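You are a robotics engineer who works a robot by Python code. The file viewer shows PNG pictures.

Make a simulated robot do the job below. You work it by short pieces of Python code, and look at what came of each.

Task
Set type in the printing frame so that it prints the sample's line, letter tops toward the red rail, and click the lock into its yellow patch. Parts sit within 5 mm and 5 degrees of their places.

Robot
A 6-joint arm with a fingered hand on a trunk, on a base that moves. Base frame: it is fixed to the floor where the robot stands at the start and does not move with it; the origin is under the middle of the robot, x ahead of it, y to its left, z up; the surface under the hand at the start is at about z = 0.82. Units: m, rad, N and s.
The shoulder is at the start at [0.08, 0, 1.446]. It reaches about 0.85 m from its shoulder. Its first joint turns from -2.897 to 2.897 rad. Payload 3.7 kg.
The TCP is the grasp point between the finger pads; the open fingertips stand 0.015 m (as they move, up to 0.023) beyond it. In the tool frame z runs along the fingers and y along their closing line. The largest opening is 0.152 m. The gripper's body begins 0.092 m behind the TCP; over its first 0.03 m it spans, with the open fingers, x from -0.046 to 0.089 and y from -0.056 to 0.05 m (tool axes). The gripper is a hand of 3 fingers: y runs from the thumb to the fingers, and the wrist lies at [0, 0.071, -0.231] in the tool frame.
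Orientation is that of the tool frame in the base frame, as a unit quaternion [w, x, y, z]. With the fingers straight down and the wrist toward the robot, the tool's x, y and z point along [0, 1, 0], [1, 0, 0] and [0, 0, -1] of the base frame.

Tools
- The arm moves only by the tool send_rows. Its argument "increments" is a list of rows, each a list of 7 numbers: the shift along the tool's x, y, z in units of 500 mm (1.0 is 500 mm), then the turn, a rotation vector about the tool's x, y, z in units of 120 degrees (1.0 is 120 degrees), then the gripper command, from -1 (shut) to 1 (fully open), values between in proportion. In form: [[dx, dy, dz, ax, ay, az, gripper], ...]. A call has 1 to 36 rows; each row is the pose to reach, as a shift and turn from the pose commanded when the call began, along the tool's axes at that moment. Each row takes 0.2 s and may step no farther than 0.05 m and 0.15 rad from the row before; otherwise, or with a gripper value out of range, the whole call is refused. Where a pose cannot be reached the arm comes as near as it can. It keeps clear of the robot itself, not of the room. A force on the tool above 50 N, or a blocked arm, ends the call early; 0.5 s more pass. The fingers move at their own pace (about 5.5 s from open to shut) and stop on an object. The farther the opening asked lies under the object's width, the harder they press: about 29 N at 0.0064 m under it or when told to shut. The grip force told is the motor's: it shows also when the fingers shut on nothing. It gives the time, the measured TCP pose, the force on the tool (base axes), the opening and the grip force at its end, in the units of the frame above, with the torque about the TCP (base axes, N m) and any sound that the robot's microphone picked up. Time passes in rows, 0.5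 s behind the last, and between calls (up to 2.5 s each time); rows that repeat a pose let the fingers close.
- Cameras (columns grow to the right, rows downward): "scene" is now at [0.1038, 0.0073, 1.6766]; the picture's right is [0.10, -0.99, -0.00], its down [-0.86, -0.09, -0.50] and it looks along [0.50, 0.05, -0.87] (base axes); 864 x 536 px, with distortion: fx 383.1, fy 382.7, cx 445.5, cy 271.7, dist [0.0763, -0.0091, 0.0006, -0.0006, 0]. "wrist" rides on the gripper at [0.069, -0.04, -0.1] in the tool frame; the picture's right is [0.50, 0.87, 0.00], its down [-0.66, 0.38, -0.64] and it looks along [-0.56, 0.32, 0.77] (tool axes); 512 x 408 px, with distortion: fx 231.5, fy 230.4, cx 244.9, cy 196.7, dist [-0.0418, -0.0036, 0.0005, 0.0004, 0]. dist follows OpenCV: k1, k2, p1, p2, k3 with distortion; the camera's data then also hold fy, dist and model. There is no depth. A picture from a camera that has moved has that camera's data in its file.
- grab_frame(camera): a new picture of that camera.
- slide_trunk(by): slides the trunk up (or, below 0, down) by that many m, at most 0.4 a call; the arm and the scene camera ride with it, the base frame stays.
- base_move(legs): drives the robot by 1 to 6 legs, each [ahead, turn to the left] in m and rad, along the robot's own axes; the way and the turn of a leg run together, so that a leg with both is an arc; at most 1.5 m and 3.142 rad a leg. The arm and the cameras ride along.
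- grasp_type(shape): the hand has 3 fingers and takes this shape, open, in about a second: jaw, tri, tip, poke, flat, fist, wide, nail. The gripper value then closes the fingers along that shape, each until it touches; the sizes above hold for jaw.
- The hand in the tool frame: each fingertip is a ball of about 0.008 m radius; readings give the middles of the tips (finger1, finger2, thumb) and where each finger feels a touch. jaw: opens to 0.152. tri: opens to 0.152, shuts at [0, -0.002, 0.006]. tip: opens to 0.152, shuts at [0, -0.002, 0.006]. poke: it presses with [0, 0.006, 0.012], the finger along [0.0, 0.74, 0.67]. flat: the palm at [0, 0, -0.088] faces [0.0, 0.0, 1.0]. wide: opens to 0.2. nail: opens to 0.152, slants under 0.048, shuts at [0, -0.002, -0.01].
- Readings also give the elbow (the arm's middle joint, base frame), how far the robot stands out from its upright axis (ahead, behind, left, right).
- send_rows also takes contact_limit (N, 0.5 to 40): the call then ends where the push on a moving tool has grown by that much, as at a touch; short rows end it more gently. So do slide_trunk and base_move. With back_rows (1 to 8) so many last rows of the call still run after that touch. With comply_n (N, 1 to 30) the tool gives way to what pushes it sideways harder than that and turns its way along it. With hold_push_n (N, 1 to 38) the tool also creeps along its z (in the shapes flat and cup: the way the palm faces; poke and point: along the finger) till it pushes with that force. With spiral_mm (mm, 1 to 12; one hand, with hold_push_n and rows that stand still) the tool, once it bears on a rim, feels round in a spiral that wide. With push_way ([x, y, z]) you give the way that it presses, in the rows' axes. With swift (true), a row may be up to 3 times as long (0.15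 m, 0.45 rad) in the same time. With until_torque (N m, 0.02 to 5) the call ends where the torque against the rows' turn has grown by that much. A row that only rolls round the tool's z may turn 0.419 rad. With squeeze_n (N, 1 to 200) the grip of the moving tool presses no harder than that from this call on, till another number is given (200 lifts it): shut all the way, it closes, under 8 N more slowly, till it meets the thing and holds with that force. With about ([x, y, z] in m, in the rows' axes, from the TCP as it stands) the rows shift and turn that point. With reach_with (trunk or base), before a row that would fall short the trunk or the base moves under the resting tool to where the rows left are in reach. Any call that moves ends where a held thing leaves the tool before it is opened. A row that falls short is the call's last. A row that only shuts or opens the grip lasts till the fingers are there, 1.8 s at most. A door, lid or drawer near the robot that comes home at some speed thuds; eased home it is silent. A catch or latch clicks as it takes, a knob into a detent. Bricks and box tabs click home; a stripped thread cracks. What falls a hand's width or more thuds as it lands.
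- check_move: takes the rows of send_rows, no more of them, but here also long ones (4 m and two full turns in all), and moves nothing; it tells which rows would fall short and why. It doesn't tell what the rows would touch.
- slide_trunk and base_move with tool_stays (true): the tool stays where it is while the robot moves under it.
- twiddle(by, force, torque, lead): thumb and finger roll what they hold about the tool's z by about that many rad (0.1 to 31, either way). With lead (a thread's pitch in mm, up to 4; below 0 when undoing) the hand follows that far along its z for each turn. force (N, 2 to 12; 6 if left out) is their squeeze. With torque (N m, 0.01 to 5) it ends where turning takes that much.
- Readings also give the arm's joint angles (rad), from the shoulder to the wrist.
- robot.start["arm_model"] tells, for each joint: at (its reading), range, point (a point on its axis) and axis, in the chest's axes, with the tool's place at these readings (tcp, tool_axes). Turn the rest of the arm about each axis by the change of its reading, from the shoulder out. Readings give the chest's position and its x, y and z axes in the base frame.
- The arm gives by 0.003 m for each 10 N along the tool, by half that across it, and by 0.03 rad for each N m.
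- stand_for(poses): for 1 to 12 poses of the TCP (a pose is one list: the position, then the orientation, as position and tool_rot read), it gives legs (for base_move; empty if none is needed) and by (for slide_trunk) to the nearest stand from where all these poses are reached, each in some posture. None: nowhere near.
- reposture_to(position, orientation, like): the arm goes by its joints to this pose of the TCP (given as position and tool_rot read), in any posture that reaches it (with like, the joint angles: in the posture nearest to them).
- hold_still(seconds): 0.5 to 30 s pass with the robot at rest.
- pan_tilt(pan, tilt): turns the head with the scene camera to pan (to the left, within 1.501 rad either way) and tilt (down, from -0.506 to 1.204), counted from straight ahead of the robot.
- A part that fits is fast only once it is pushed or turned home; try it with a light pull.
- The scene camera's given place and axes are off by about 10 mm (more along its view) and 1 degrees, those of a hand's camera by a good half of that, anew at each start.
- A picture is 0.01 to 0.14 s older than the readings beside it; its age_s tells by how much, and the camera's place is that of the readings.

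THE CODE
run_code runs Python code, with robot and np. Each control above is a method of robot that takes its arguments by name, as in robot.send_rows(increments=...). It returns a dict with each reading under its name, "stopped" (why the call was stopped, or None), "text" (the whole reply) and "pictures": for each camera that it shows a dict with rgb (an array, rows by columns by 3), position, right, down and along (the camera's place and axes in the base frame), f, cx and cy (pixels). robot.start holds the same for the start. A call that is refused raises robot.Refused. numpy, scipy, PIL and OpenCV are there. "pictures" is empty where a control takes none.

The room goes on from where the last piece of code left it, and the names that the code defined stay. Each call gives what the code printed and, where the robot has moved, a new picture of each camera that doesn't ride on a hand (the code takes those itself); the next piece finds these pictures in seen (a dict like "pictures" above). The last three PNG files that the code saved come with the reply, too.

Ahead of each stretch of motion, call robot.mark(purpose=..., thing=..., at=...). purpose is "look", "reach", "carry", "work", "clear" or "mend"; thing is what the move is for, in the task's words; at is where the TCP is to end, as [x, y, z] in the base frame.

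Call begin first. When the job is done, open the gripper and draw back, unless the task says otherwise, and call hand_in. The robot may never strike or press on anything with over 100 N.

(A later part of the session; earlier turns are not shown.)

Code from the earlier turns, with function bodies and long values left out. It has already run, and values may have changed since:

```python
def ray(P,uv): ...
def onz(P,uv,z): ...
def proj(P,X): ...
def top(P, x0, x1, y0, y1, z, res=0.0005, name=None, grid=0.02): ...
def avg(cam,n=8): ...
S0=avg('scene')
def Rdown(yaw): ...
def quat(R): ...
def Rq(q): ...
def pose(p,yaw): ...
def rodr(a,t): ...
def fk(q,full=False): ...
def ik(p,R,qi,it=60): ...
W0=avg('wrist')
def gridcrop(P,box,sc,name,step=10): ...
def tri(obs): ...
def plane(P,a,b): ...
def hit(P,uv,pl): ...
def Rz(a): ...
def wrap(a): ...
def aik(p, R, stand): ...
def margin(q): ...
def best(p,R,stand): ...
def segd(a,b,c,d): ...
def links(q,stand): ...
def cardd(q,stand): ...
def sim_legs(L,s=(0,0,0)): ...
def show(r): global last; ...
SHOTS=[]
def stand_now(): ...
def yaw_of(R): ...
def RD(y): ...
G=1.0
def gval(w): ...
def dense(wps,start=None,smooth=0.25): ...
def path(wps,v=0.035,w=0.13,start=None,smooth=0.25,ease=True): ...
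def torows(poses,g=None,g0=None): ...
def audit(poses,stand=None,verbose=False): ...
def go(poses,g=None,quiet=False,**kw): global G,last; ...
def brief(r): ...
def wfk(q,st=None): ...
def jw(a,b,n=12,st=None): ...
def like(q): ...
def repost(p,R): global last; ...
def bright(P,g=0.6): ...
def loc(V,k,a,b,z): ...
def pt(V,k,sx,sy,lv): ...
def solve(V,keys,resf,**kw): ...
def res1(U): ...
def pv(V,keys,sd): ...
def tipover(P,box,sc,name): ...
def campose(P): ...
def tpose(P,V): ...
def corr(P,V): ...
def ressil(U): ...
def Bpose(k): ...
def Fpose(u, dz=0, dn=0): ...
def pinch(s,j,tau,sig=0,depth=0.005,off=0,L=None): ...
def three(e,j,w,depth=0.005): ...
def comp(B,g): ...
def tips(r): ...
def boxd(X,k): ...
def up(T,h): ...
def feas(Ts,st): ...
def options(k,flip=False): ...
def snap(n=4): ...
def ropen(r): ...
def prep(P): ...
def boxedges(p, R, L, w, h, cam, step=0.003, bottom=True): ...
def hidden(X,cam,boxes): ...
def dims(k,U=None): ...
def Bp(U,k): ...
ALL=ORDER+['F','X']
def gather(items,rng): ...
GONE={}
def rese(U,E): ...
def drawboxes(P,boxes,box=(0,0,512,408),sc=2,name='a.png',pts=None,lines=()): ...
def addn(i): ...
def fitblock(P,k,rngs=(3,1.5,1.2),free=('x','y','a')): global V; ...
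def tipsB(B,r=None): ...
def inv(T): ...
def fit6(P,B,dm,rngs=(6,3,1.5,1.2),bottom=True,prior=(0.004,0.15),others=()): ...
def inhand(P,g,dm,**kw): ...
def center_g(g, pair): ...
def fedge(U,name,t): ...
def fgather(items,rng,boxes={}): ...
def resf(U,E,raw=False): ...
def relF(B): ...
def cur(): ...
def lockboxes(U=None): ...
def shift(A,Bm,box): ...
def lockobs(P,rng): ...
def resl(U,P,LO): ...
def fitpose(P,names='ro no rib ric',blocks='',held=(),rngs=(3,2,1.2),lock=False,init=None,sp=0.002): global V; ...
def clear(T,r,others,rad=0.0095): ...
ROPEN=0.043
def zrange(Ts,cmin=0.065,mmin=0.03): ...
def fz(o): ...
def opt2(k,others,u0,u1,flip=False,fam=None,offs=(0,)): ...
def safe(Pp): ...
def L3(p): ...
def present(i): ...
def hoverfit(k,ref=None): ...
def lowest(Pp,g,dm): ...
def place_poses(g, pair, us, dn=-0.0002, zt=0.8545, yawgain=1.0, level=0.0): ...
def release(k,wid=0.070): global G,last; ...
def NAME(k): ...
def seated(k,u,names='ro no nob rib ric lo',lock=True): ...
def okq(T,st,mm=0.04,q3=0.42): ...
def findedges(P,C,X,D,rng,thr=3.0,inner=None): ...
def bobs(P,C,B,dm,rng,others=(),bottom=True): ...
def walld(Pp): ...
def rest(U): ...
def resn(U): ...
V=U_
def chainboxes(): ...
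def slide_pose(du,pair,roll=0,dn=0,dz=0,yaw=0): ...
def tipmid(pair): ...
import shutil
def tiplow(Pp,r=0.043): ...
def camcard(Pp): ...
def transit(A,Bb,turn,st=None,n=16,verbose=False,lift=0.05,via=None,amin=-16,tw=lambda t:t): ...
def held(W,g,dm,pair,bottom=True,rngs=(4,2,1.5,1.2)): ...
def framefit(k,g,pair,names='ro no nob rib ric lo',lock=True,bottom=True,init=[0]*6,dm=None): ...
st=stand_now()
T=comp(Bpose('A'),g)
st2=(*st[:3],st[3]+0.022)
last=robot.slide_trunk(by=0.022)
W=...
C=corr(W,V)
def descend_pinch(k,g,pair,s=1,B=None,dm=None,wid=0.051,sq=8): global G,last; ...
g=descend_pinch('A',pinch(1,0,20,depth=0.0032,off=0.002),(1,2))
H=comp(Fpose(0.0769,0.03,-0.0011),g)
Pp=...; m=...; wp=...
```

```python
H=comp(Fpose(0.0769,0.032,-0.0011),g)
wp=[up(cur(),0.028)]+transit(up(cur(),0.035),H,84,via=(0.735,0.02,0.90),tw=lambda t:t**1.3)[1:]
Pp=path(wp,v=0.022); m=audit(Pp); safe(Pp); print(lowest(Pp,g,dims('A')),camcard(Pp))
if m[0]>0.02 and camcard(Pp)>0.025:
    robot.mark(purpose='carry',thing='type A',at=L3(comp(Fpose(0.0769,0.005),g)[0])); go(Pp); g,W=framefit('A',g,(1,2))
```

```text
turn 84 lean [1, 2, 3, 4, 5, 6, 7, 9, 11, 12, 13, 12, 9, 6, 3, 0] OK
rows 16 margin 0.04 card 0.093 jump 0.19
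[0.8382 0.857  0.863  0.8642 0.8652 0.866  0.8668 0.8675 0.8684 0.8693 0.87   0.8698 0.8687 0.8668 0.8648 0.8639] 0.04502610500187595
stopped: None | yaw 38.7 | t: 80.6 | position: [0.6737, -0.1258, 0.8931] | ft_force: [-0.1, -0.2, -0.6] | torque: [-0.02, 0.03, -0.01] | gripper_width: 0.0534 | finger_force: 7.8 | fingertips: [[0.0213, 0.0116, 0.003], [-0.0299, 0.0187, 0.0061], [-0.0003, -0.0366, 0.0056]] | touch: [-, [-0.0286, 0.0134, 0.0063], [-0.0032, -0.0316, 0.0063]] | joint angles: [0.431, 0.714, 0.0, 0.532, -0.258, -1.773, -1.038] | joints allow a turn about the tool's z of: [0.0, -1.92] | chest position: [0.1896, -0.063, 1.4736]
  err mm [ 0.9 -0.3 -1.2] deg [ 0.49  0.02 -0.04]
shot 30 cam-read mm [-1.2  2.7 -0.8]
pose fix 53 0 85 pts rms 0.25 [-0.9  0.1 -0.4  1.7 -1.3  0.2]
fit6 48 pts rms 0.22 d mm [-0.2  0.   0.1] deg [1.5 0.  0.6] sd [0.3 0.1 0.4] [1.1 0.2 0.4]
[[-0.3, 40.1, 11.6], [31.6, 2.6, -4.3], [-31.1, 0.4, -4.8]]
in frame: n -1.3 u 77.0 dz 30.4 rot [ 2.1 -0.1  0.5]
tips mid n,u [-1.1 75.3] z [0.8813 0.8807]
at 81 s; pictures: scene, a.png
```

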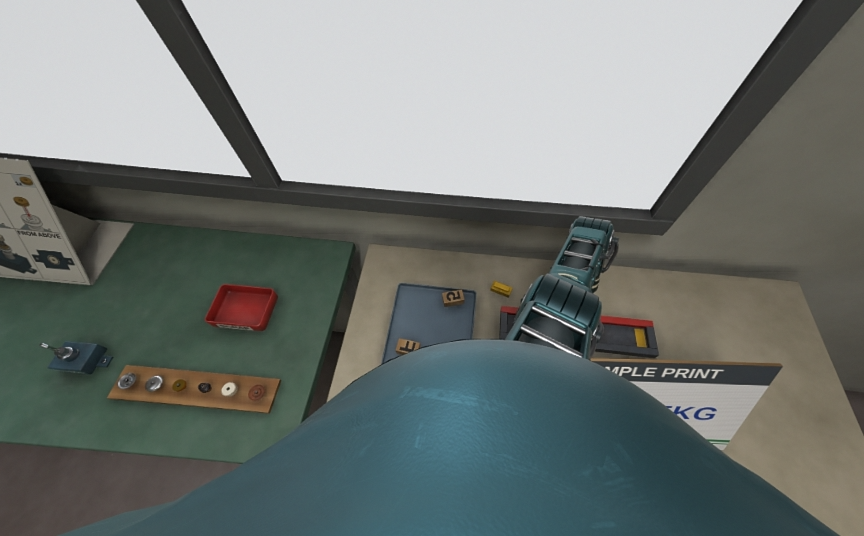

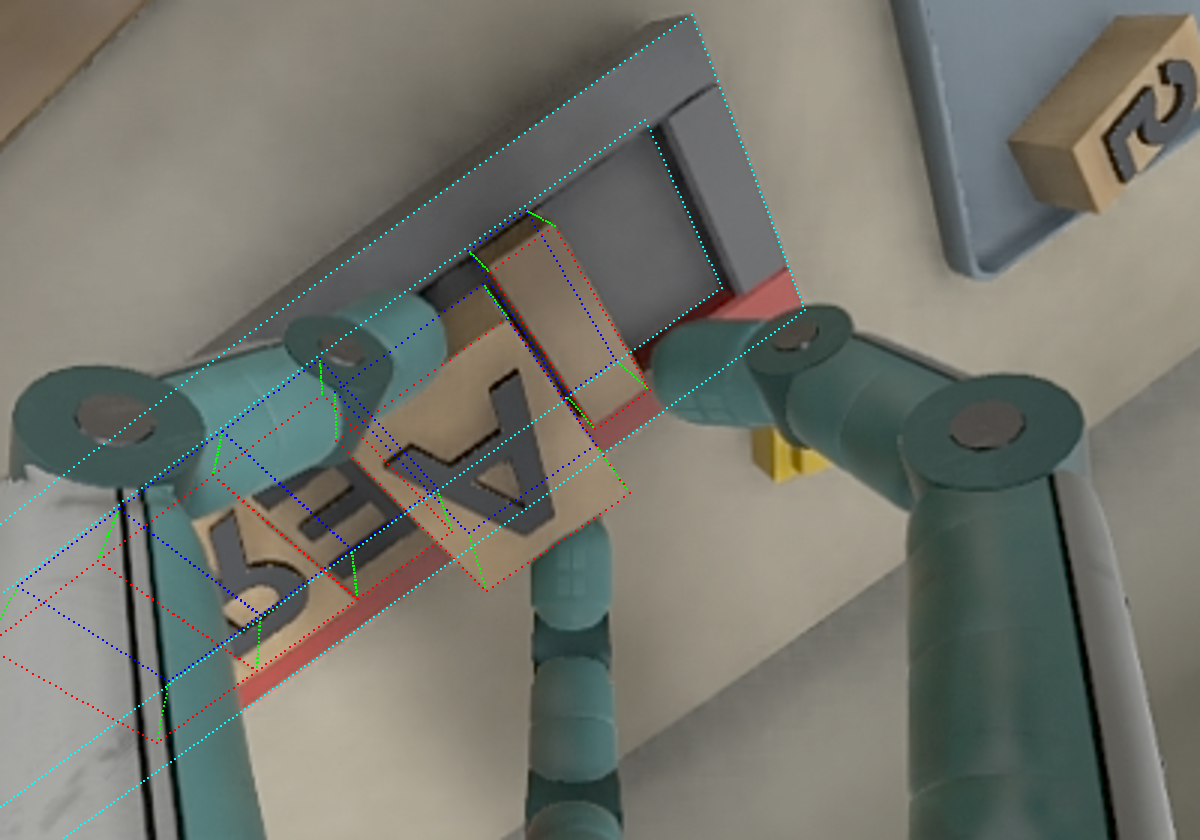

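```python
last=robot.slide_trunk(by=-0.0255,contact_limit=4); brief(last)
g,W=framefit('A',g,(1,2),bottom=False,lock=False); n_,u_,z_=tipmid((1,2))
if z_<0.8575:
    release('A',0.066); seated('A',0.077,lock=False)
```

```text
stopped: None | yaw 38.5 | t: 82.8 | position: [0.6726, -0.1255, 0.8677] | ft_force: [1.2, -0.4, -0.4] | torque: [0.03, 0.0, -0.03] | gripper_width: 0.0525 | finger_force: 6.6 | fingertips: [[0.0213, 0.0116, 0.003], [-0.0305, 0.0182, 0.0057], [-0.0003, -0.0366, 0.0056]] | touch: [-, [-0.0284, 0.0138, 0.0058], [-0.0026, -0.0305, 0.0063]] | joint angles: [0.429, 0.714, 0.0, 0.531, -0.258, -1.772, -1.035] | chest position: [0.1887, -0.0637, 1.4477]
shot 31 cam-read mm [ 1.4  1.6 -1.3]
pose fix 48 0 54 pts rms 0.15 [ 0.2 -0.  -0.7 -0.3  0.7 -0.1]
fit6 43 pts rms 0.18 d mm [ 0.1  0.1 -0.1] deg [-0.1  0.  -0.2] sd [0.3 0.1 0.5] [1.3 0.2 0.4]
[[-0.6, 40.0, 11.9], [31.2, 1.7, -4.0], [-31.3, 0.2, -4.6]]
in frame: n -1.1 u 76.8 dz 4.5 rot [ 1.8 -0.   0.2]
tips mid n,u [-1.2 75.7] z [0.8557 0.855 ]
tips mid n,u [-1.2 75.7] z [0.8557 0.855 ]
stopped: None | yaw 38.5 | t: 84.0 | position: [0.6723, -0.1255, 0.8676] | ft_force: [-0.1, 0.0, -1.4] | mean force: [0.1, -0.15, -0.15] | torque: [-0.03, 0.02, -0.02] | gripper_width: 0.0663 | finger_force: 0.2 | fingertips: [[0.035, 0.0204, 0.0051], [-0.0356, 0.0211, 0.0063], [0.0003, -0.0408, 0.0067]] | joint angles: [0.429, 0.714, 0.0, 0.531, -0.258, -1.772, -1.035] | joints allow a turn about the tool's z of: [0.0, -1.92] | chest position: [0.1886, -0.0637, 1.4477]
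shot 32 cam-read mm [ 1.5  1.6 -1.3]
pose fix 52 0 58 pts rms 0.18 [ 0.2  0.  -0.8 -0.8  0.3 -0.1]
fit6 54 pts rms 0.14 d mm [-1.1 -0.1  0.7] deg [-0.2  0.4  0. ] sd [0.3 0.1 0.6] [1.  0.6 0.3]
in frame: n -1.1 u 77.1 dz 1.7 rot [-0.2  0.4  0. ]
{'U': np.float64(181.7), 'R': np.float64(147.4), 'E': np.float64(115.1), 'S': np.float64(45.3), 'A': np.float64(77.1)}
at 84 s; pictures: scene, a.png
```

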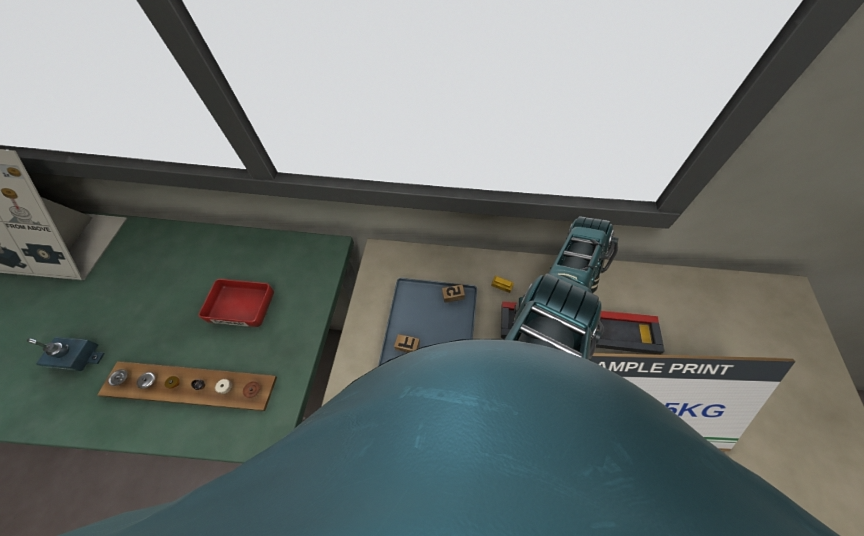

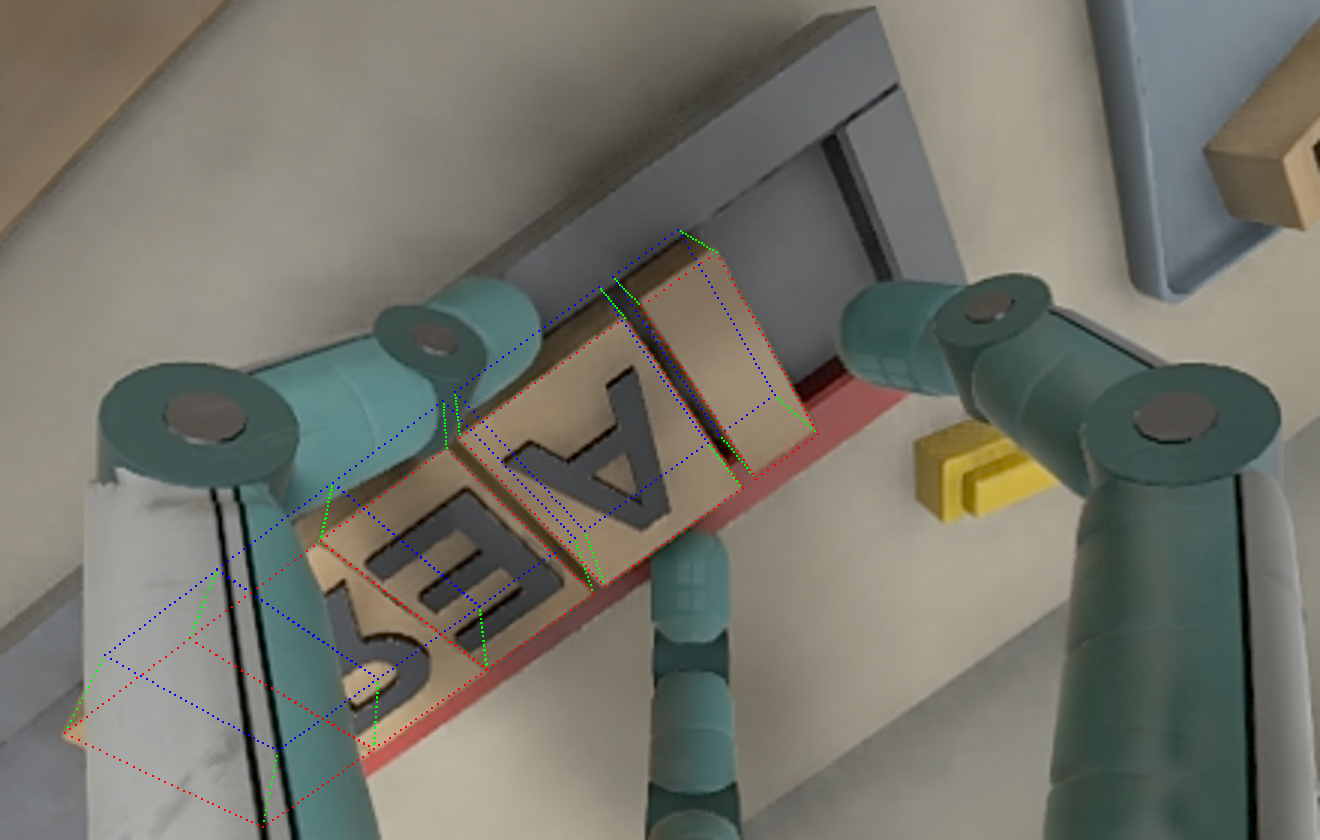

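```python
W0['tcp']=np.array(robot.start['position']); W0['R']=Rq(robot.start['tool_rot']); W0['i']=-1
Ca=corr(W0,V); Cb=corr(SHOTS[0],V)
gridcrop(bright(SHOTS[0]),(50,0,210,120),7,'a.png')
plA=plane(Ca,(310.5,274),(511,18))
for uv in [(78.5,2),(74.5,102),(91,2),(86,90)]: print(uv,hit(Cb,uv,plA))
plB=plane(Cb,(91,2),(86,90)); e1=hit(Ca,(310.5,274),plB); e2=hit(Ca,(511,18),plB); print(e1,e2)
plB=plane(Cb,(78.5,2),(74.5,102)); print(hit(Ca,(310,274),plB),hit(Ca,(511,12),plB))
b1,b2=onz(Ca,[(235.5,162),(280,0)],0.829); ub=(b1-b2)/np.linalg.norm(b1-b2); print(b1,b2,ub, hit(Ca,(310,274),(ub,ub@b1)))
print(proj(S0,[pt(V,'f',1,1,1),pt(V,'f',1,-1,1),pt(V,'f',-1,1,1)]))
```

```text
(78.5, 2) [ 0.5819 -0.3468  1.0494]
(74.5, 102) [ 0.5996 -0.4127  1.0488]
(91, 2) [ 0.5861 -0.3436  1.0443]
(86, 90) [ 0.602  -0.4012  1.0433]
[ 0.6291 -0.4992  1.0416] [ 0.5545 -0.2292  1.0463]
[ 0.6208 -0.4922  1.0477] [ 0.5493 -0.2288  1.0489]
[ 0.522  -0.5184  0.829 ] [ 0.4569 -0.28    0.829 ] [ 0.2633 -0.9647  0.    ] [ 0.6201 -0.4916  1.0482]
[[487.4137 235.8234]
 [618.5419 228.1325]
 [491.379  262.583 ]]
at 84 s; pictures: a.png
```

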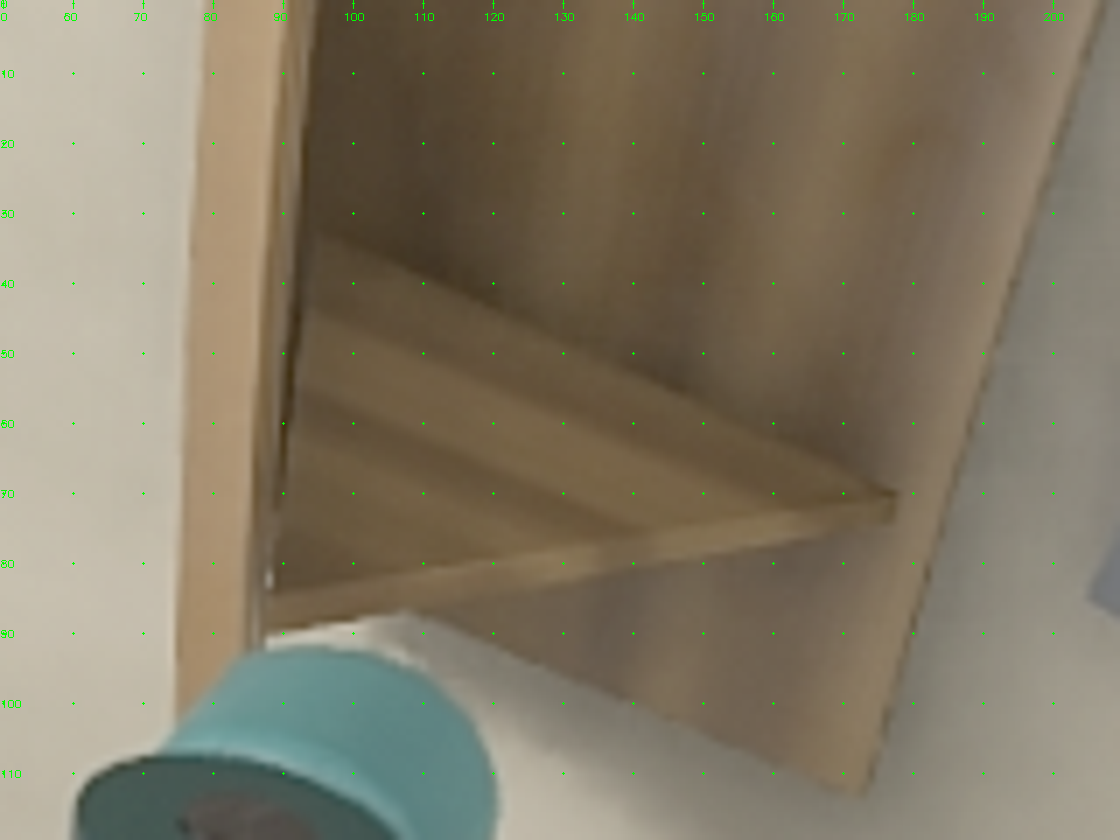

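```python
print(onz(S0,[(526.5,253)],1.049))
CARD=[np.array([0.519,-0.109,1.049]),np.array([0.622,-0.492,1.049])]
V.update(Px=0.366,Py=0.02,Pa=np.radians(100),Pw=0.034); ALL.append('P')
V['2a']=np.radians(1)
for z in (1.4735,1.478):
  st2=(*stand_now()[:3],z)
  for s_,j,tau in ((1,1,0),(1,2,2),(1,2,6),(1,2,10),(1,0,8),(1,0,14),(-1,0,30),(-1,0,38),(-1,2,15)):
    g=pinch(s_,j,tau,depth=0.004); o=[]
    for T in [up(comp(Bpose('2'),g),0.03),up(comp(Bpose('5'),g),0.03),comp(Bpose('5'),g)]:
        q,m=best(*T,st2); o.append('m%.2f j7 %+.1f'%(m,q[5]) if q is not None else 'far')
    for T in [comp(Fpose(0.0183,0.004),g),comp(Fpose(0.053,0.004),g),comp(Fpose(0.06,0.004),g)]:
        q,m=best(*T,st2); o.append('m%.2f q3 %.2f c%d j7 %+.1f'%(m,q[2],1000*cardd(q,st2),q[5]) if q is not None else 'far')
    print(z,(s_,j,tau),' | '.join(o))
```

```text
[[ 0.5208 -0.1076  1.049 ]]
1.4735 (1, 1, 0) m0.35 j7 -1.6 | far | far | m0.35 q3 1.42 c80 j7 -2.6 | m0.23 q3 1.40 c61 j7 -2.8 | m0.20 q3 1.39 c58 j7 -2.8
1.4735 (1, 2, 2) m0.73 j7 +2.1 | m0.14 j7 +2.9 | m0.18 j7 +2.8 | m0.33 q3 0.95 c72 j7 +1.1 | m0.32 q3 0.84 c79 j7 +1.1 | m0.33 q3 0.81 c81 j7 +1.0
1.4735 (1, 2, 6) m0.73 j7 +2.0 | m0.17 j7 +2.8 | m0.22 j7 +2.8 | m0.31 q3 0.87 c74 j7 +1.1 | m0.32 q3 0.73 c83 j7 +1.0 | m0.32 q3 0.69 c85 j7 +1.0
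1.4735 (1, 2, 10) m0.74 j7 +1.9 | m0.22 j7 +2.8 | m0.28 j7 +2.7 | m0.30 q3 0.76 c77 j7 +1.0 | m0.33 q3 0.57 c90 j7 +0.9 | m0.34 q3 0.50 c93 j7 +0.9
1.4735 (1, 0, 8) m-0.21 j7 +0.3 | m0.32 j7 +0.7 | far | m0.18 q3 0.69 c121 j7 -0.7 | m0.25 q3 0.59 c122 j7 -0.8 | m0.27 q3 0.56 c124 j7 -0.8
1.4735 (1, 0, 14) m-0.18 j7 +0.2 | m0.29 j7 +0.7 | m0.44 j7 +0.6 | m0.21 q3 0.63 c120 j7 -0.8 | m0.30 q3 0.48 c130 j7 -0.9 | m0.33 q3 0.43 c135 j7 -0.9
1.4735 (-1, 0, 30) m0.34 j7 -2.7 | far | far | m0.61 q3 1.41 c90 j7 +2.4 | m0.74 q3 1.39 c69 j7 +2.3 | m0.77 q3 1.38 c65 j7 +2.2
1.4735 (-1, 0, 38) m0.34 j7 -2.7 | far | far | m0.46 q3 1.36 c109 j7 +2.5 | m0.60 q3 1.35 c85 j7 +2.4 | m0.62 q3 1.35 c80 j7 +2.4
1.4735 (-1, 2, 15) m-0.28 j7 -0.7 | far | far | m0.54 q3 1.04 c120 j7 -1.4 | m0.61 q3 1.03 c101 j7 -1.4 | m0.63 q3 1.03 c97 j7 -1.4
1.478 (1, 1, 0) m0.36 j7 -1.5 | far | far | m0.36 q3 1.40 c81 j7 -2.6 | m0.23 q3 1.38 c62 j7 -2.8 | m0.21 q3 1.37 c59 j7 -2.8
1.478 (1, 2, 2) m0.75 j7 +2.1 | m0.15 j7 +2.9 | m0.19 j7 +2.8 | m0.35 q3 0.92 c75 j7 +1.1 | m0.35 q3 0.80 c82 j7 +1.0 | m0.35 q3 0.77 c84 j7 +1.0
1.478 (1, 2, 6) m0.75 j7 +2.0 | m0.18 j7 +2.8 | m0.23 j7 +2.8 | m0.33 q3 0.83 c77 j7 +1.1 | m0.34 q3 0.68 c87 j7 +1.0 | m0.35 q3 0.64 c90 j7 +1.0
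1.478 (1, 2, 10) m0.76 j7 +1.9 | m0.22 j7 +2.8 | m0.29 j7 +2.7 | m0.32 q3 0.72 c81 j7 +1.0 | m0.36 q3 0.50 c95 j7 +0.9 | m0.38 q3 0.42 c100 j7 +0.9
1.478 (1, 0, 8) m-0.20 j7 +0.2 | m0.35 j7 +0.6 | far | m0.21 q3 0.64 c126 j7 -0.7 | m0.29 q3 0.53 c129 j7 -0.8 | m0.31 q3 0.50 c131 j7 -0.8
1.478 (1, 0, 14) m-0.16 j7 +0.2 | m0.31 j7 +0.6 | m0.48 j7 +0.5 | m0.25 q3 0.58 c126 j7 -0.8 | m0.35 q3 0.38 c141 j7 -0.8 | far
1.478 (-1, 0, 30) m0.35 j7 -2.6 | far | far | m0.61 q3 1.39 c91 j7 +2.4 | m0.74 q3 1.37 c69 j7 +2.3 | m0.77 q3 1.36 c66 j7 +2.2
1.478 (-1, 0, 38) m0.35 j7 -2.7 | far | far | m0.46 q3 1.34 c109 j7 +2.5 | m0.59 q3 1.33 c85 j7 +2.4 | m0.62 q3 1.33 c80 j7 +2.4
1.478 (-1, 2, 15) m-0.27 j7 -0.7 | far | far | m0.55 q3 1.01 c122 j7 -1.4 | m0.62 q3 1.00 c102 j7 -1.4 | m0.64 q3 1.00 c99 j7 -1.4
at 84 s; pictures: none, as the robot has not moved
```

```python
last=robot.slide_trunk(by=0.028); brief(last); print(last['trunk travel left (down, up)'])
g=pinch(1,2,9,depth=0.003,off=0.002); T=comp(Bpose('2'),g); print(clear(T,ROPEN,'FGX'))
def plan(A,Bb,turn,vias,fs=(1,),pre=(),post=(),v=0.025):
    import io,contextlib
    res=[]
    for via in vias:
        for f in fs:
            tw=(lambda t,f=f:t**f) if f>0 else (lambda t,f=f:1-(1-t)**-f); b=io.StringIO()
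            with contextlib.redirect_stdout(b):
                wp=transit(A,Bb,turn,via=via,tw=tw); Pp=path(list(pre)+wp[1:]+list(post),v=v); m=audit(Pp)
            cc=camcard(Pp); ok=m[0]>0.025 and m[1]>0.07 and cc>0.025 and walld(Pp)>0.08 and m[2]<0.3
            print(via,f,b.getvalue().replace('\n',' '),'hand %.3f'%cc,ok)
            if ok: res.append((len(Pp)+0.1*max(np.degrees(np.arccos(-R[2,2])) for p,R in Pp),len(res),Pp))
    return min(res)[2]
Pp=plan(cur(),up(T,0.022),-127,[(0.68,0.05,0.895),(0.73,0.05,0.895)],(-1.5,-2.2),v=0.03); print(tiplow(Pp)); safe(Pp)
robot.mark(purpose='reach',thing='type 2',at=L3(T[0])); go(Pp,gval(0.069)); W=hoverfit('2','FKG')
```

```text
stopped: None | yaw 38.5 | t: 85.1 | position: [0.6728, -0.127, 0.8954] | ft_force: [0.0, -0.4, 0.8] | torque: [0.01, 0.02, 0.01] | gripper_width: 0.0663 | finger_force: 0.1 | fingertips: [[0.035, 0.0204, 0.0051], [-0.0356, 0.0211, 0.0063], [0.0003, -0.0408, 0.0067]] | joint angles: [0.431, 0.707, 0.0, 0.548, -0.26, -1.782, -1.038] | chest position: [0.1897, -0.0619, 1.4746]
[-0.836, 0.004]
(np.float64(30.0), 'X')
(0.68, 0.05, 0.895) -1.5 turn -128 lean [9, 19, 22, 23, 22, 19, 16, 13, 10, 8, 6, 4, 3, 2, 1, 0] OK rows 23 margin 0.03 card 0.086 jump 0.24  hand 0.044 True
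(0.68, 0.05, 0.895) -2.2 turn -128 lean [15, 21, 23, 22, 18, 15, 12, 10, 8, 6, 5, 4, 3, 2, 1, 0] OK rows 24 margin 0.03 card 0.083 jump 0.25  hand 0.045 True
(0.73, 0.05, 0.895) -1.5 turn -128 lean [8, 17, 20, 21, 19, 16, 13, 11, 9, 7, 5, 4, 3, 2, 1, 0] OK rows 23 margin 0.04 card 0.087 jump 0.22  hand 0.059 True
(0.73, 0.05, 0.895) -2.2 turn -128 lean [-1, -3, -5, -7, -8, -7, -6, -5, -4, -3, -2, -1, 0, 0, 0, 0] OK rows 24 margin 0.04 card 0.101 jump 0.17  hand 0.062 True
[0.8724 0.8741 0.8754 0.8766 0.8772 0.8776 0.8781 0.8785 0.879  0.8794 0.8798 0.879  0.876  0.8733 0.8707 0.8684 0.8662 0.8643 0.8625 0.8608 0.859  0.8572 0.8564]
stopped: None | yaw 271.2 | t: 90.1 | position: [0.4436, 0.1664, 0.8745] | ft_force: [0.0, 0.0, 1.0] | torque: [0.0, 0.01, 0.0] | gripper_width: 0.0687 | finger_force: 0.0 | fingertips: [[0.0373, 0.0211, 0.0055], [-0.0366, 0.0209, 0.0063], [-0.0004, -0.0422, 0.0058]] | joint angles: [-0.358, -0.257, 0.0, 1.794, 0.787, -1.159, 1.913] | joints allow a turn about the tool's z of: [0.698, -1.396] | chest position: [0.1894, -0.0617, 1.4746]
  err mm [-0.3 -0.2 -1.7] deg [-0.17 -0.21  0.13]
shot 33 cam-read mm [-0.6  0.7  0.8]
pose fix 0 91 97 pts rms 0.31 [-0.2  0.6  1.1 -1.1  2.5  0. ]
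63 pts rms 0.42 2x 444.4±0.2; 2y 146.7±0.1; 2a 0.2±0.4
moved mm [ 0.1 -0.8]
at 90 s; pictures: scene, a.png
```

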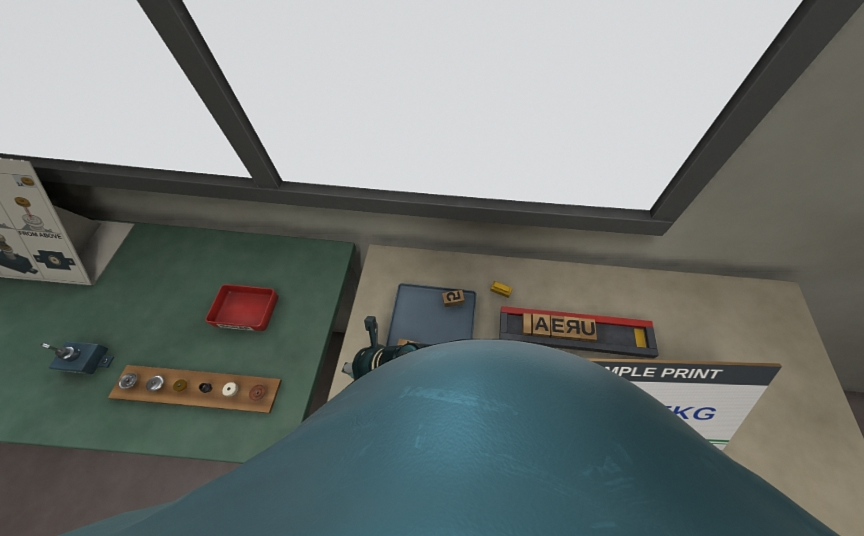

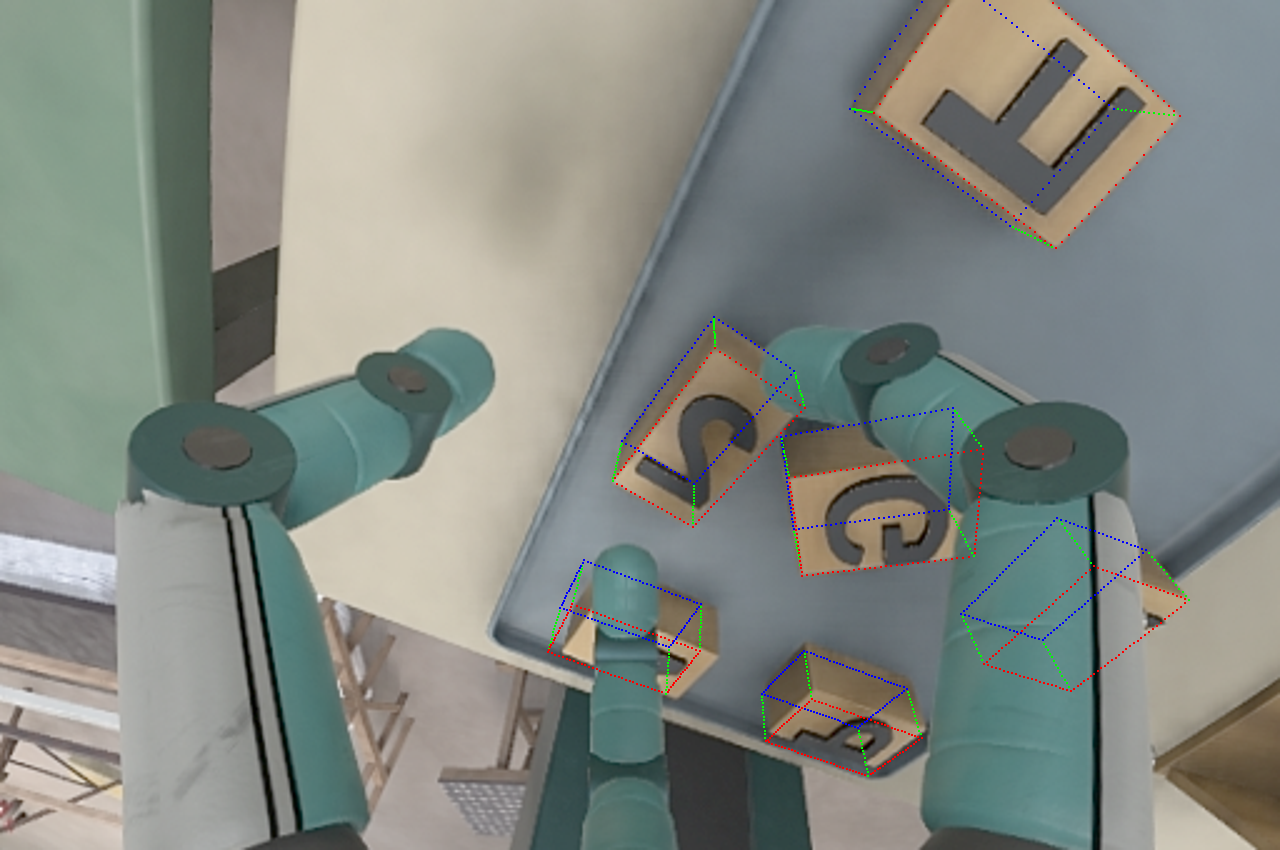

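```python
g=descend_pinch('2',pinch(1,2,9,depth=0.003,off=0.002),(0,1)); shutil.copy('a.png','b.png')
def gripped(pair):
    t=last.get('touch'); print(t); return t is not None and all(hasattr(t[j],'__len__') and len(t[j])==3 for j in pair)
print(gripped((0,1)))
H=comp(Fpose(0.0183,0.028,-0.0006),g)
Pp=plan(up(cur(),0.035),H,9,[(0.64,0.08,0.892),(0.68,0.08,0.892)],pre=[up(cur(),0.03)]); print(lowest(Pp,g,dims('2'))); safe(Pp)
```

```text
stopped: None | yaw 270.6 | t: 91.5 | position: [0.4443, 0.1677, 0.8547] | ft_force: [-0.5, -0.6, -0.1] | torque: [0.02, 0.03, -0.03] | gripper_width: 0.0687 | finger_force: 0.1 | fingertips: [[0.0373, 0.0211, 0.0055], [-0.0366, 0.0209, 0.0063], [-0.0004, -0.0422, 0.0058]] | joint angles: [-0.354, -0.246, 0.0, 1.702, 0.822, -1.091, 1.85] | joints allow a turn about the tool's z of: [0.698, -1.571] | chest position: [0.1893, -0.0618, 1.4746]
  err mm [0.  1.9 0.5] deg [0.18 0.07 0.37]
[[37.4, 1.3, -2.5], [-36.5, 1.2, -3.2], [-0.7, 63.6, 7.3]]
stopped: None | yaw 270.6 | t: 92.8 | position: [0.4442, 0.1676, 0.8546] | ft_force: [-0.6, -0.2, 0.2] | mean force: [-0.04, 0.25, -0.27] | torque: [0.02, 0.0, 0.01] | gripper_width: 0.0532 | finger_force: 0.0 | fingertips: [[0.0317, 0.0184, 0.0057], [-0.0302, 0.0172, 0.0058], [0.0004, -0.0293, 0.0036]] | touch: [[0.0263, 0.0189, 0.0055], [-0.0232, 0.0171, 0.006], -] | joint angles: [-0.353, -0.246, 0.0, 1.702, 0.824, -1.091, 1.85] | joints allow a turn about the tool's z of: [0.698, -1.571] | chest position: [0.1893, -0.0617, 1.4746]
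shot 34 cam-read mm [-1.4  0.2 -1.2]
pose fix 0 101 107 pts rms 0.30 [-0.3 -0.4 -0.5  0.   1.2 -4.9]
fit6 54 pts rms 0.45 d mm [-0.5 -1.2 -1. ] deg [ 1.1  0.  -0.3] sd [0.3 0.2 0.7] [0.6 0.2 0.4]
[[31.4, 2.6, -2.0], [-30.5, 3.4, -1.8], [-0.2, 49.3, 6.9]]
[[0.0263, 0.0189, 0.0055], [-0.0232, 0.0171, 0.006], None]
True
(0.64, 0.08, 0.892) 1 turn 10 lean [0, 0, 0, 0, 0, 0, 0, 0, 0, 0, 0, 0, 0, 0, 0, 0] OK rows 16 margin 0.20 card 0.072 jump 0.09  hand 0.093 True
(0.68, 0.08, 0.892) 1 turn 10 lean [0, 0, 0, 0, 0, 0, 0, 0, 0, 0, 0, 0, 0, 0, 0, 0] OK rows 16 margin 0.20 card 0.077 jump 0.08  hand 0.097 True
[0.8372 0.8558 0.8594 0.8597 0.86   0.8603 0.8605 0.8606 0.8608 0.8608 0.8608 0.8608 0.8606 0.8604 0.8601 0.8599]
at 93 s; pictures: scene, a.png, b.png
```

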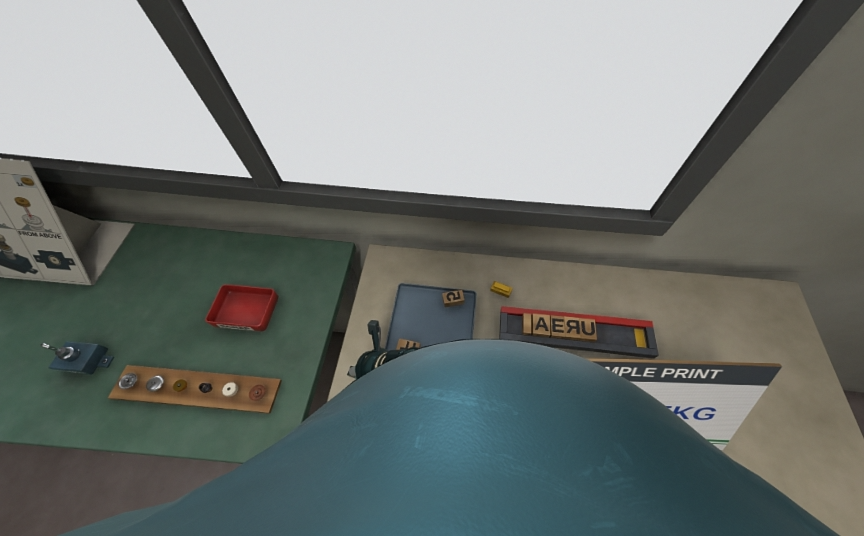

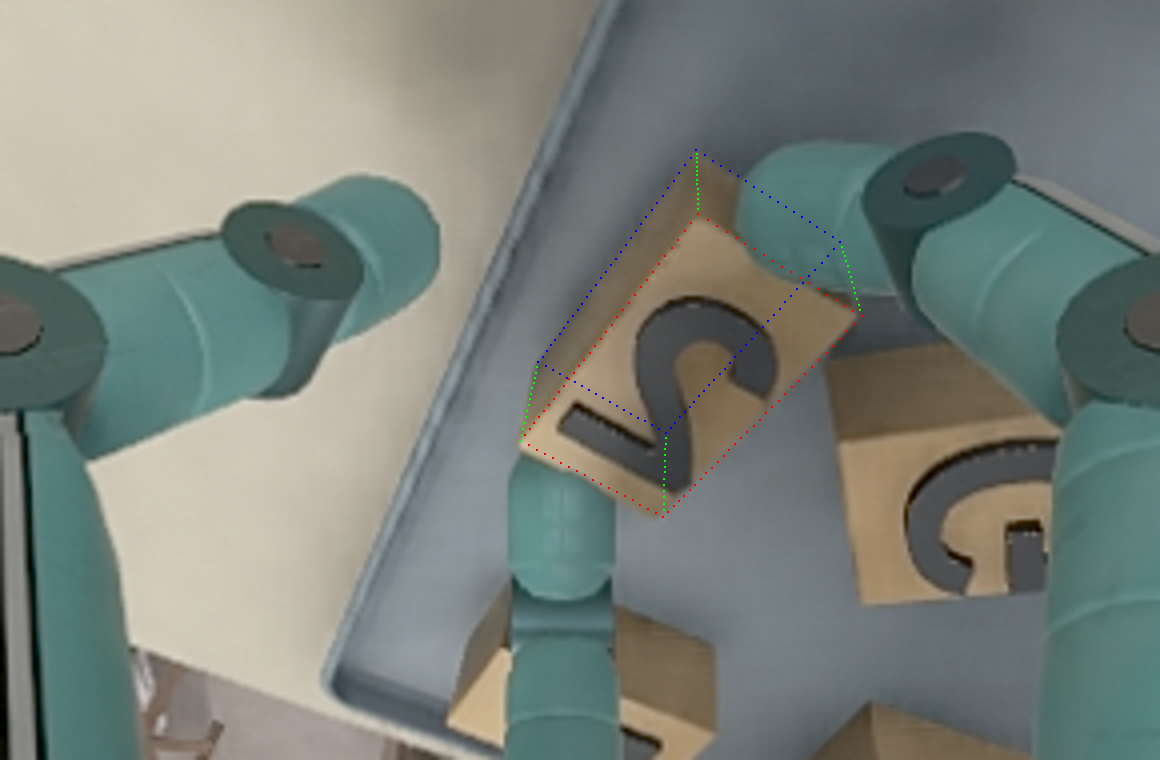

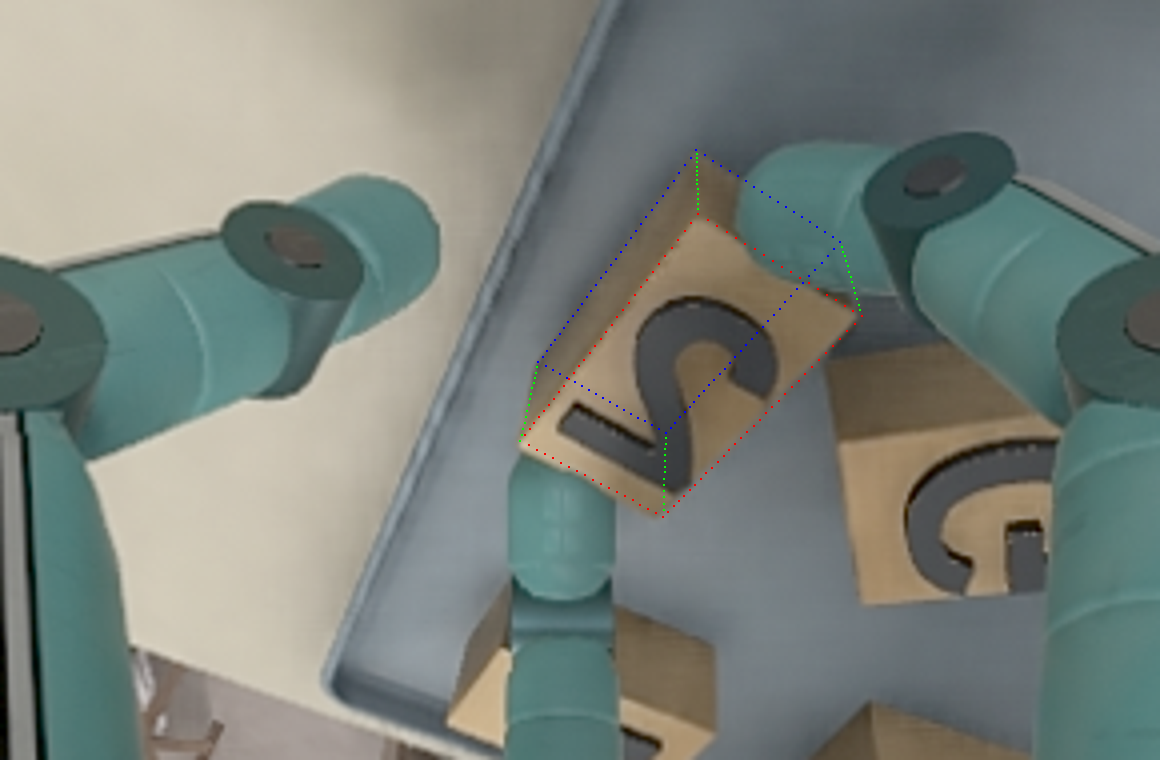

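```python
robot.mark(purpose='carry',thing='type 2',at=L3(comp(Fpose(0.053,0.003),g)[0]))
T=cur(); go([up(T,0.002),up(T,0.01),up(T,0.022),up(T,0.035)],gval(0.0478),squeeze_n=10)
W=snap(); g,B=held(W,g,dims('2'),(0,1)); t=g[0]+W['tips']@g[1].T
if gripped((0,1)) and t[:2,2].max()<-0.001:
    H=comp(Fpose(0.0183,0.028,-0.0006),g); Pp=plan(cur(),H,9,[(0.68,0.08,0.892)]); safe(Pp); go(Pp)
    g,W=framefit('2',g,(0,1),names='ro no lo nib nic',lock=False)
else: drawboxes(W,[(B,dims('2'))],(110,100,400,290),4,'a.png')
```

```text
stopped: None | yaw 270.3 | t: 94.0 | position: [0.4436, 0.1664, 0.8891] | ft_force: [0.0, 0.1, -0.6] | torque: [0.04, -0.01, 0.02] | gripper_width: 0.0507 | finger_force: 0.1 | fingertips: [[0.0304, 0.0179, 0.0069], [-0.0311, 0.0183, 0.0065], [0.0002, -0.0316, 0.0058]] | touch: [[0.0248, 0.0184, 0.0066], [-0.025, 0.0179, 0.0073], -] | joint angles: [-0.354, -0.265, 0.0, 1.852, 0.778, -1.182, 1.955] | joints allow a turn about the tool's z of: [0.698, -1.222] | chest position: [0.1892, -0.0618, 1.4746]
  err mm [-0.3 -0.8  0. ] deg [-0.   -0.05  0.05]
shot 35 cam-read mm [ 0.1  0.8 -1.1]
fit6 58 pts rms 0.44 d mm [-0.2 -0.1 -1.5] deg [-0.4  0.   0.8] sd [0.3 0.3 0.7] [0.6 0.2 0.4]
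[[31.0, 2.9, -1.5], [-30.5, 2.9, -1.1], [1.2, 51.9, 6.9]]
[[0.0248, 0.0184, 0.0066], [-0.025, 0.0179, 0.0073], None]
(0.68, 0.08, 0.892) 1 turn 9 lean [0, 0, 0, 0, 0, 0, 0, 0, 0, 0, 0, 0, 0, 0, 0, 0] OK rows 15 margin 0.21 card 0.077 jump 0.08  hand 0.097 True
stopped: None | yaw 279.1 | t: 97.5 | position: [0.663, -0.0646, 0.891] | ft_force: [0.1, 0.1, 0.1] | torque: [0.01, -0.01, 0.01] | gripper_width: 0.0508 | finger_force: 0.1 | fingertips: [[0.03, 0.0178, 0.0068], [-0.03, 0.017, 0.0067], [0.0002, -0.0316, 0.0058]] | touch: [[0.026, 0.0186, 0.0071], [-0.0255, 0.0176, 0.0064], -] | joint angles: [0.478, 0.436, 0.0, 0.99, 0.771, -1.799, 1.155] | joints allow a turn about the tool's z of: [1.745, -4.189] | chest position: [0.1893, -0.0619, 1.4746]
  err mm [-0.5 -0.8 -0.1] deg [ 0.36 -0.16 -0.24]
shot 36 cam-read mm [ 0.1  0.9 -0.1]
pose fix 31 0 37 pts rms 0.22 [ 1.2 -1.2 -0.7  0.5 -0.2  2.6]
fit6 54 pts rms 0.41 d mm [-0.3  0.5  0.8] deg [ 1.1  0.  -0.2] sd [0.3 0.3 0.7] [0.6 0.2 0.4]
[[30.3, 2.5, -2.2], [-29.7, 3.6, -2.0], [0.7, 51.5, 5.2]]
in frame: n 0.1 u 19.8 dz 27.9 rot [ 1.5 -0.2 -0.2]
tips mid n,u [ 0.4 16.7] z [0.8809 0.881 ]
at 97 s; pictures: scene, a.png
```

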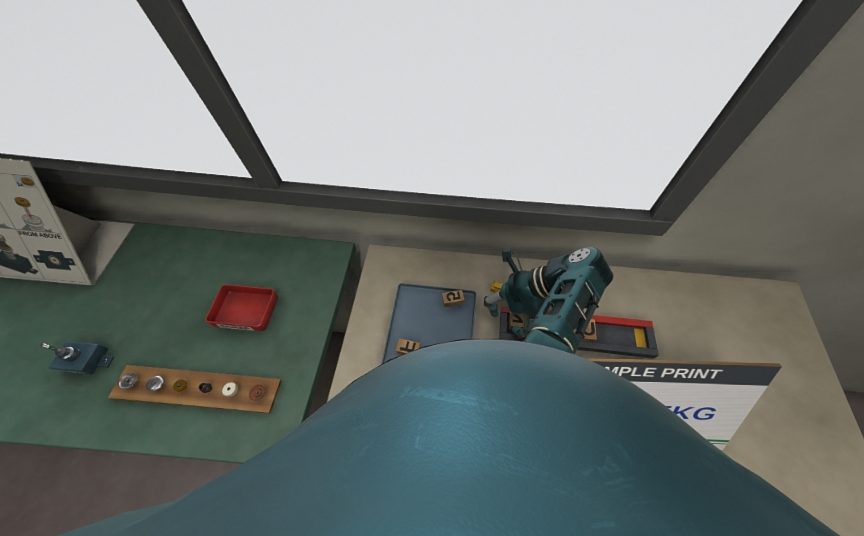

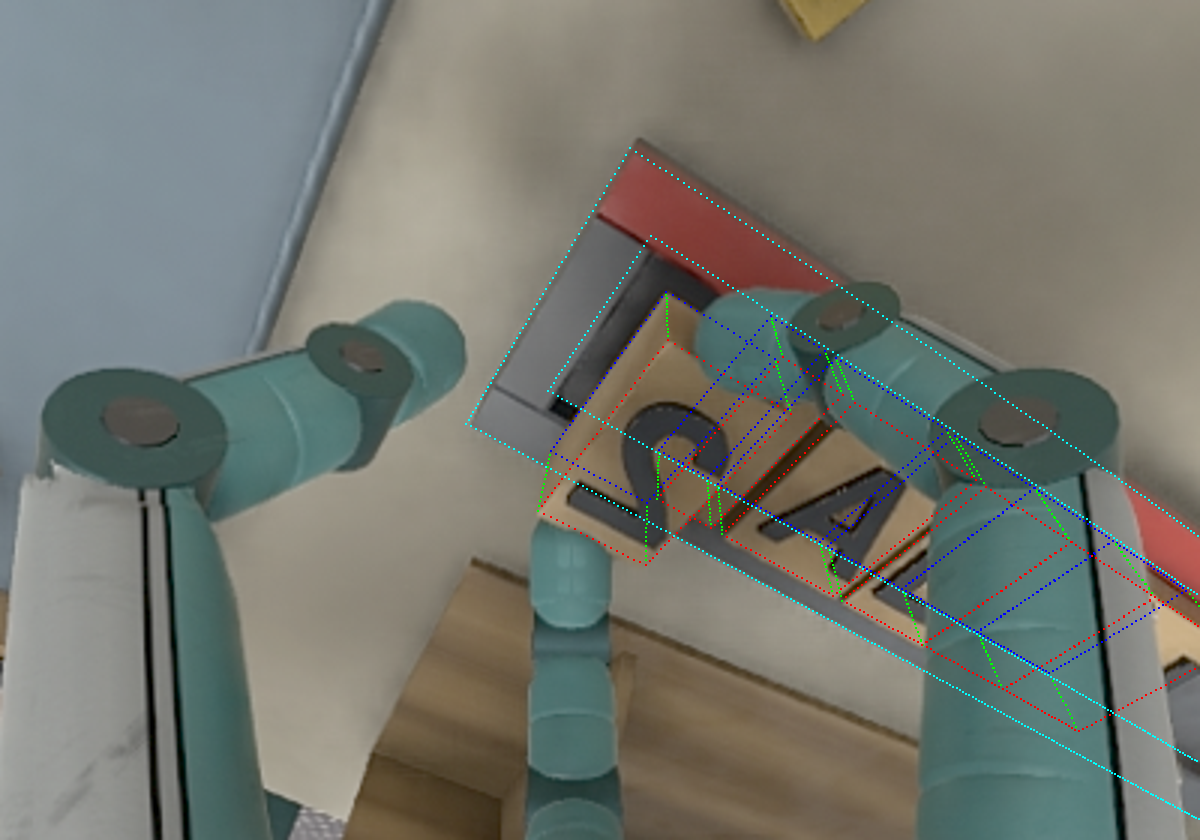

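```python
def insert(k,g,pair,u0,u1,dn,zt=0.8548,lim=7,yaw=0):
    n_,u_,z_=tipmid(pair); B=comp(cur(),inv(g)); ub=-relF((B[0]+B[1]@[0,0,-0.012],B[1]))[1]
    wp=[slide_pose(u0-ub,pair,dn=dn-n_,dz=-0.003,yaw=yaw),slide_pose(u0-ub,pair,dn=dn-n_,dz=zt-z_,yaw=yaw)]
    if u1>u0: wp.append(slide_pose(u1-ub,pair,dn=dn-n_,dz=zt-z_,yaw=yaw))
    Pp=path(wp,v=0.005,smooth=0.08); m=audit(Pp); q=best(*Pp[-1],stand_now())[0]; print(q); assert q[2]>0.31 and m[0]>0.01 and m[1]>0.068; safe(Pp)
    return go(Pp,contact_limit=lim)
r=insert('2',g,(0,1),0.0183,0.053,-0.0003); n_,u_,z_=tipmid((0,1))
if not r['stopped'] and z_<0.8575:
    release('2',0.066); seated('2',0.053,names='ro no lo nib nic',lock=False)
else: g,W=framefit('2',g,(0,1),names='ro no lo nib nic',lock=False,bottom=False)
```

```text
tips mid n,u [ 0.4 16.7] z [0.8809 0.881 ]
in frame: n 0.1 u 19.5 dz 15.9 rot [ 1.5 -0.2 -0.2]
rows 14 margin 0.22 card 0.076 jump 0.04
[ 0.5501  0.5696  0.6408  0.7198 -1.6878  0.9559]
stopped: None | yaw 279.2 | t: 101.0 | position: [0.6687, -0.0972, 0.8651] | ft_force: [0.3, 0.0, 0.5] | torque: [0.0, -0.01, 0.02] | gripper_width: 0.0497 | finger_force: 0.0 | fingertips: [[0.0299, 0.0168, 0.0063], [-0.0306, 0.0177, 0.0064], [0.0002, -0.0316, 0.0058]] | touch: [[0.0246, 0.0173, 0.0063], [-0.0249, 0.0164, 0.0076], -] | joint angles: [0.545, 0.553, 0.0, 0.675, 0.723, -1.698, 0.972] | joints allow a turn about the tool's z of: [1.745, -0.349] | chest position: [0.1899, -0.0617, 1.4746]
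  err mm [-0.4  1.8  0.9] deg [-0.15  0.11 -0.03]
tips mid n,u [-0.8 48.3] z [0.8563 0.8561]
stopped: None | yaw 279.2 | t: 102.1 | position: [0.6688, -0.0971, 0.8651] | ft_force: [0.6, 1.0, -0.4] | mean force: [0.95, 0.58, -0.46] | torque: [0.07, -0.05, 0.03] | gripper_width: 0.0633 | finger_force: 0.0 | fingertips: [[0.0302, 0.0167, 0.0039], [-0.0301, 0.0179, 0.0041], [0.0001, -0.0411, 0.006]] | touch: [[0.025, 0.0169, 0.0041], [-0.0245, 0.0166, 0.0039], -] | joint angles: [0.545, 0.553, 0.0, 0.675, 0.723, -1.696, 0.972] | joints allow a turn about the tool's z of: [1.745, -0.349] | chest position: [0.1897, -0.0618, 1.4746]
shot 37 cam-read mm [-1.1  1.9  0.7]
pose fix 41 0 47 pts rms 0.23 [ 0.4  0.7 -0.5 -0.  -0.2  0.2]
fit6 33 pts rms 0.27 d mm [-2.7  0.  -1.2] deg [0.2 0.1 0.3] sd [0.7 0.5 1.5] [1.5 1.4 0.6]
in frame: n -2.7 u 53.0 dz -0.2 rot [0.2 0.1 0.3]
{'U': 205.1, 'R': 170.9, 'E': 138.8, 'S': 76.0, 'A': 104.0, '2': np.float64(53.0)}
at 102 s; pictures: scene, a.png
```

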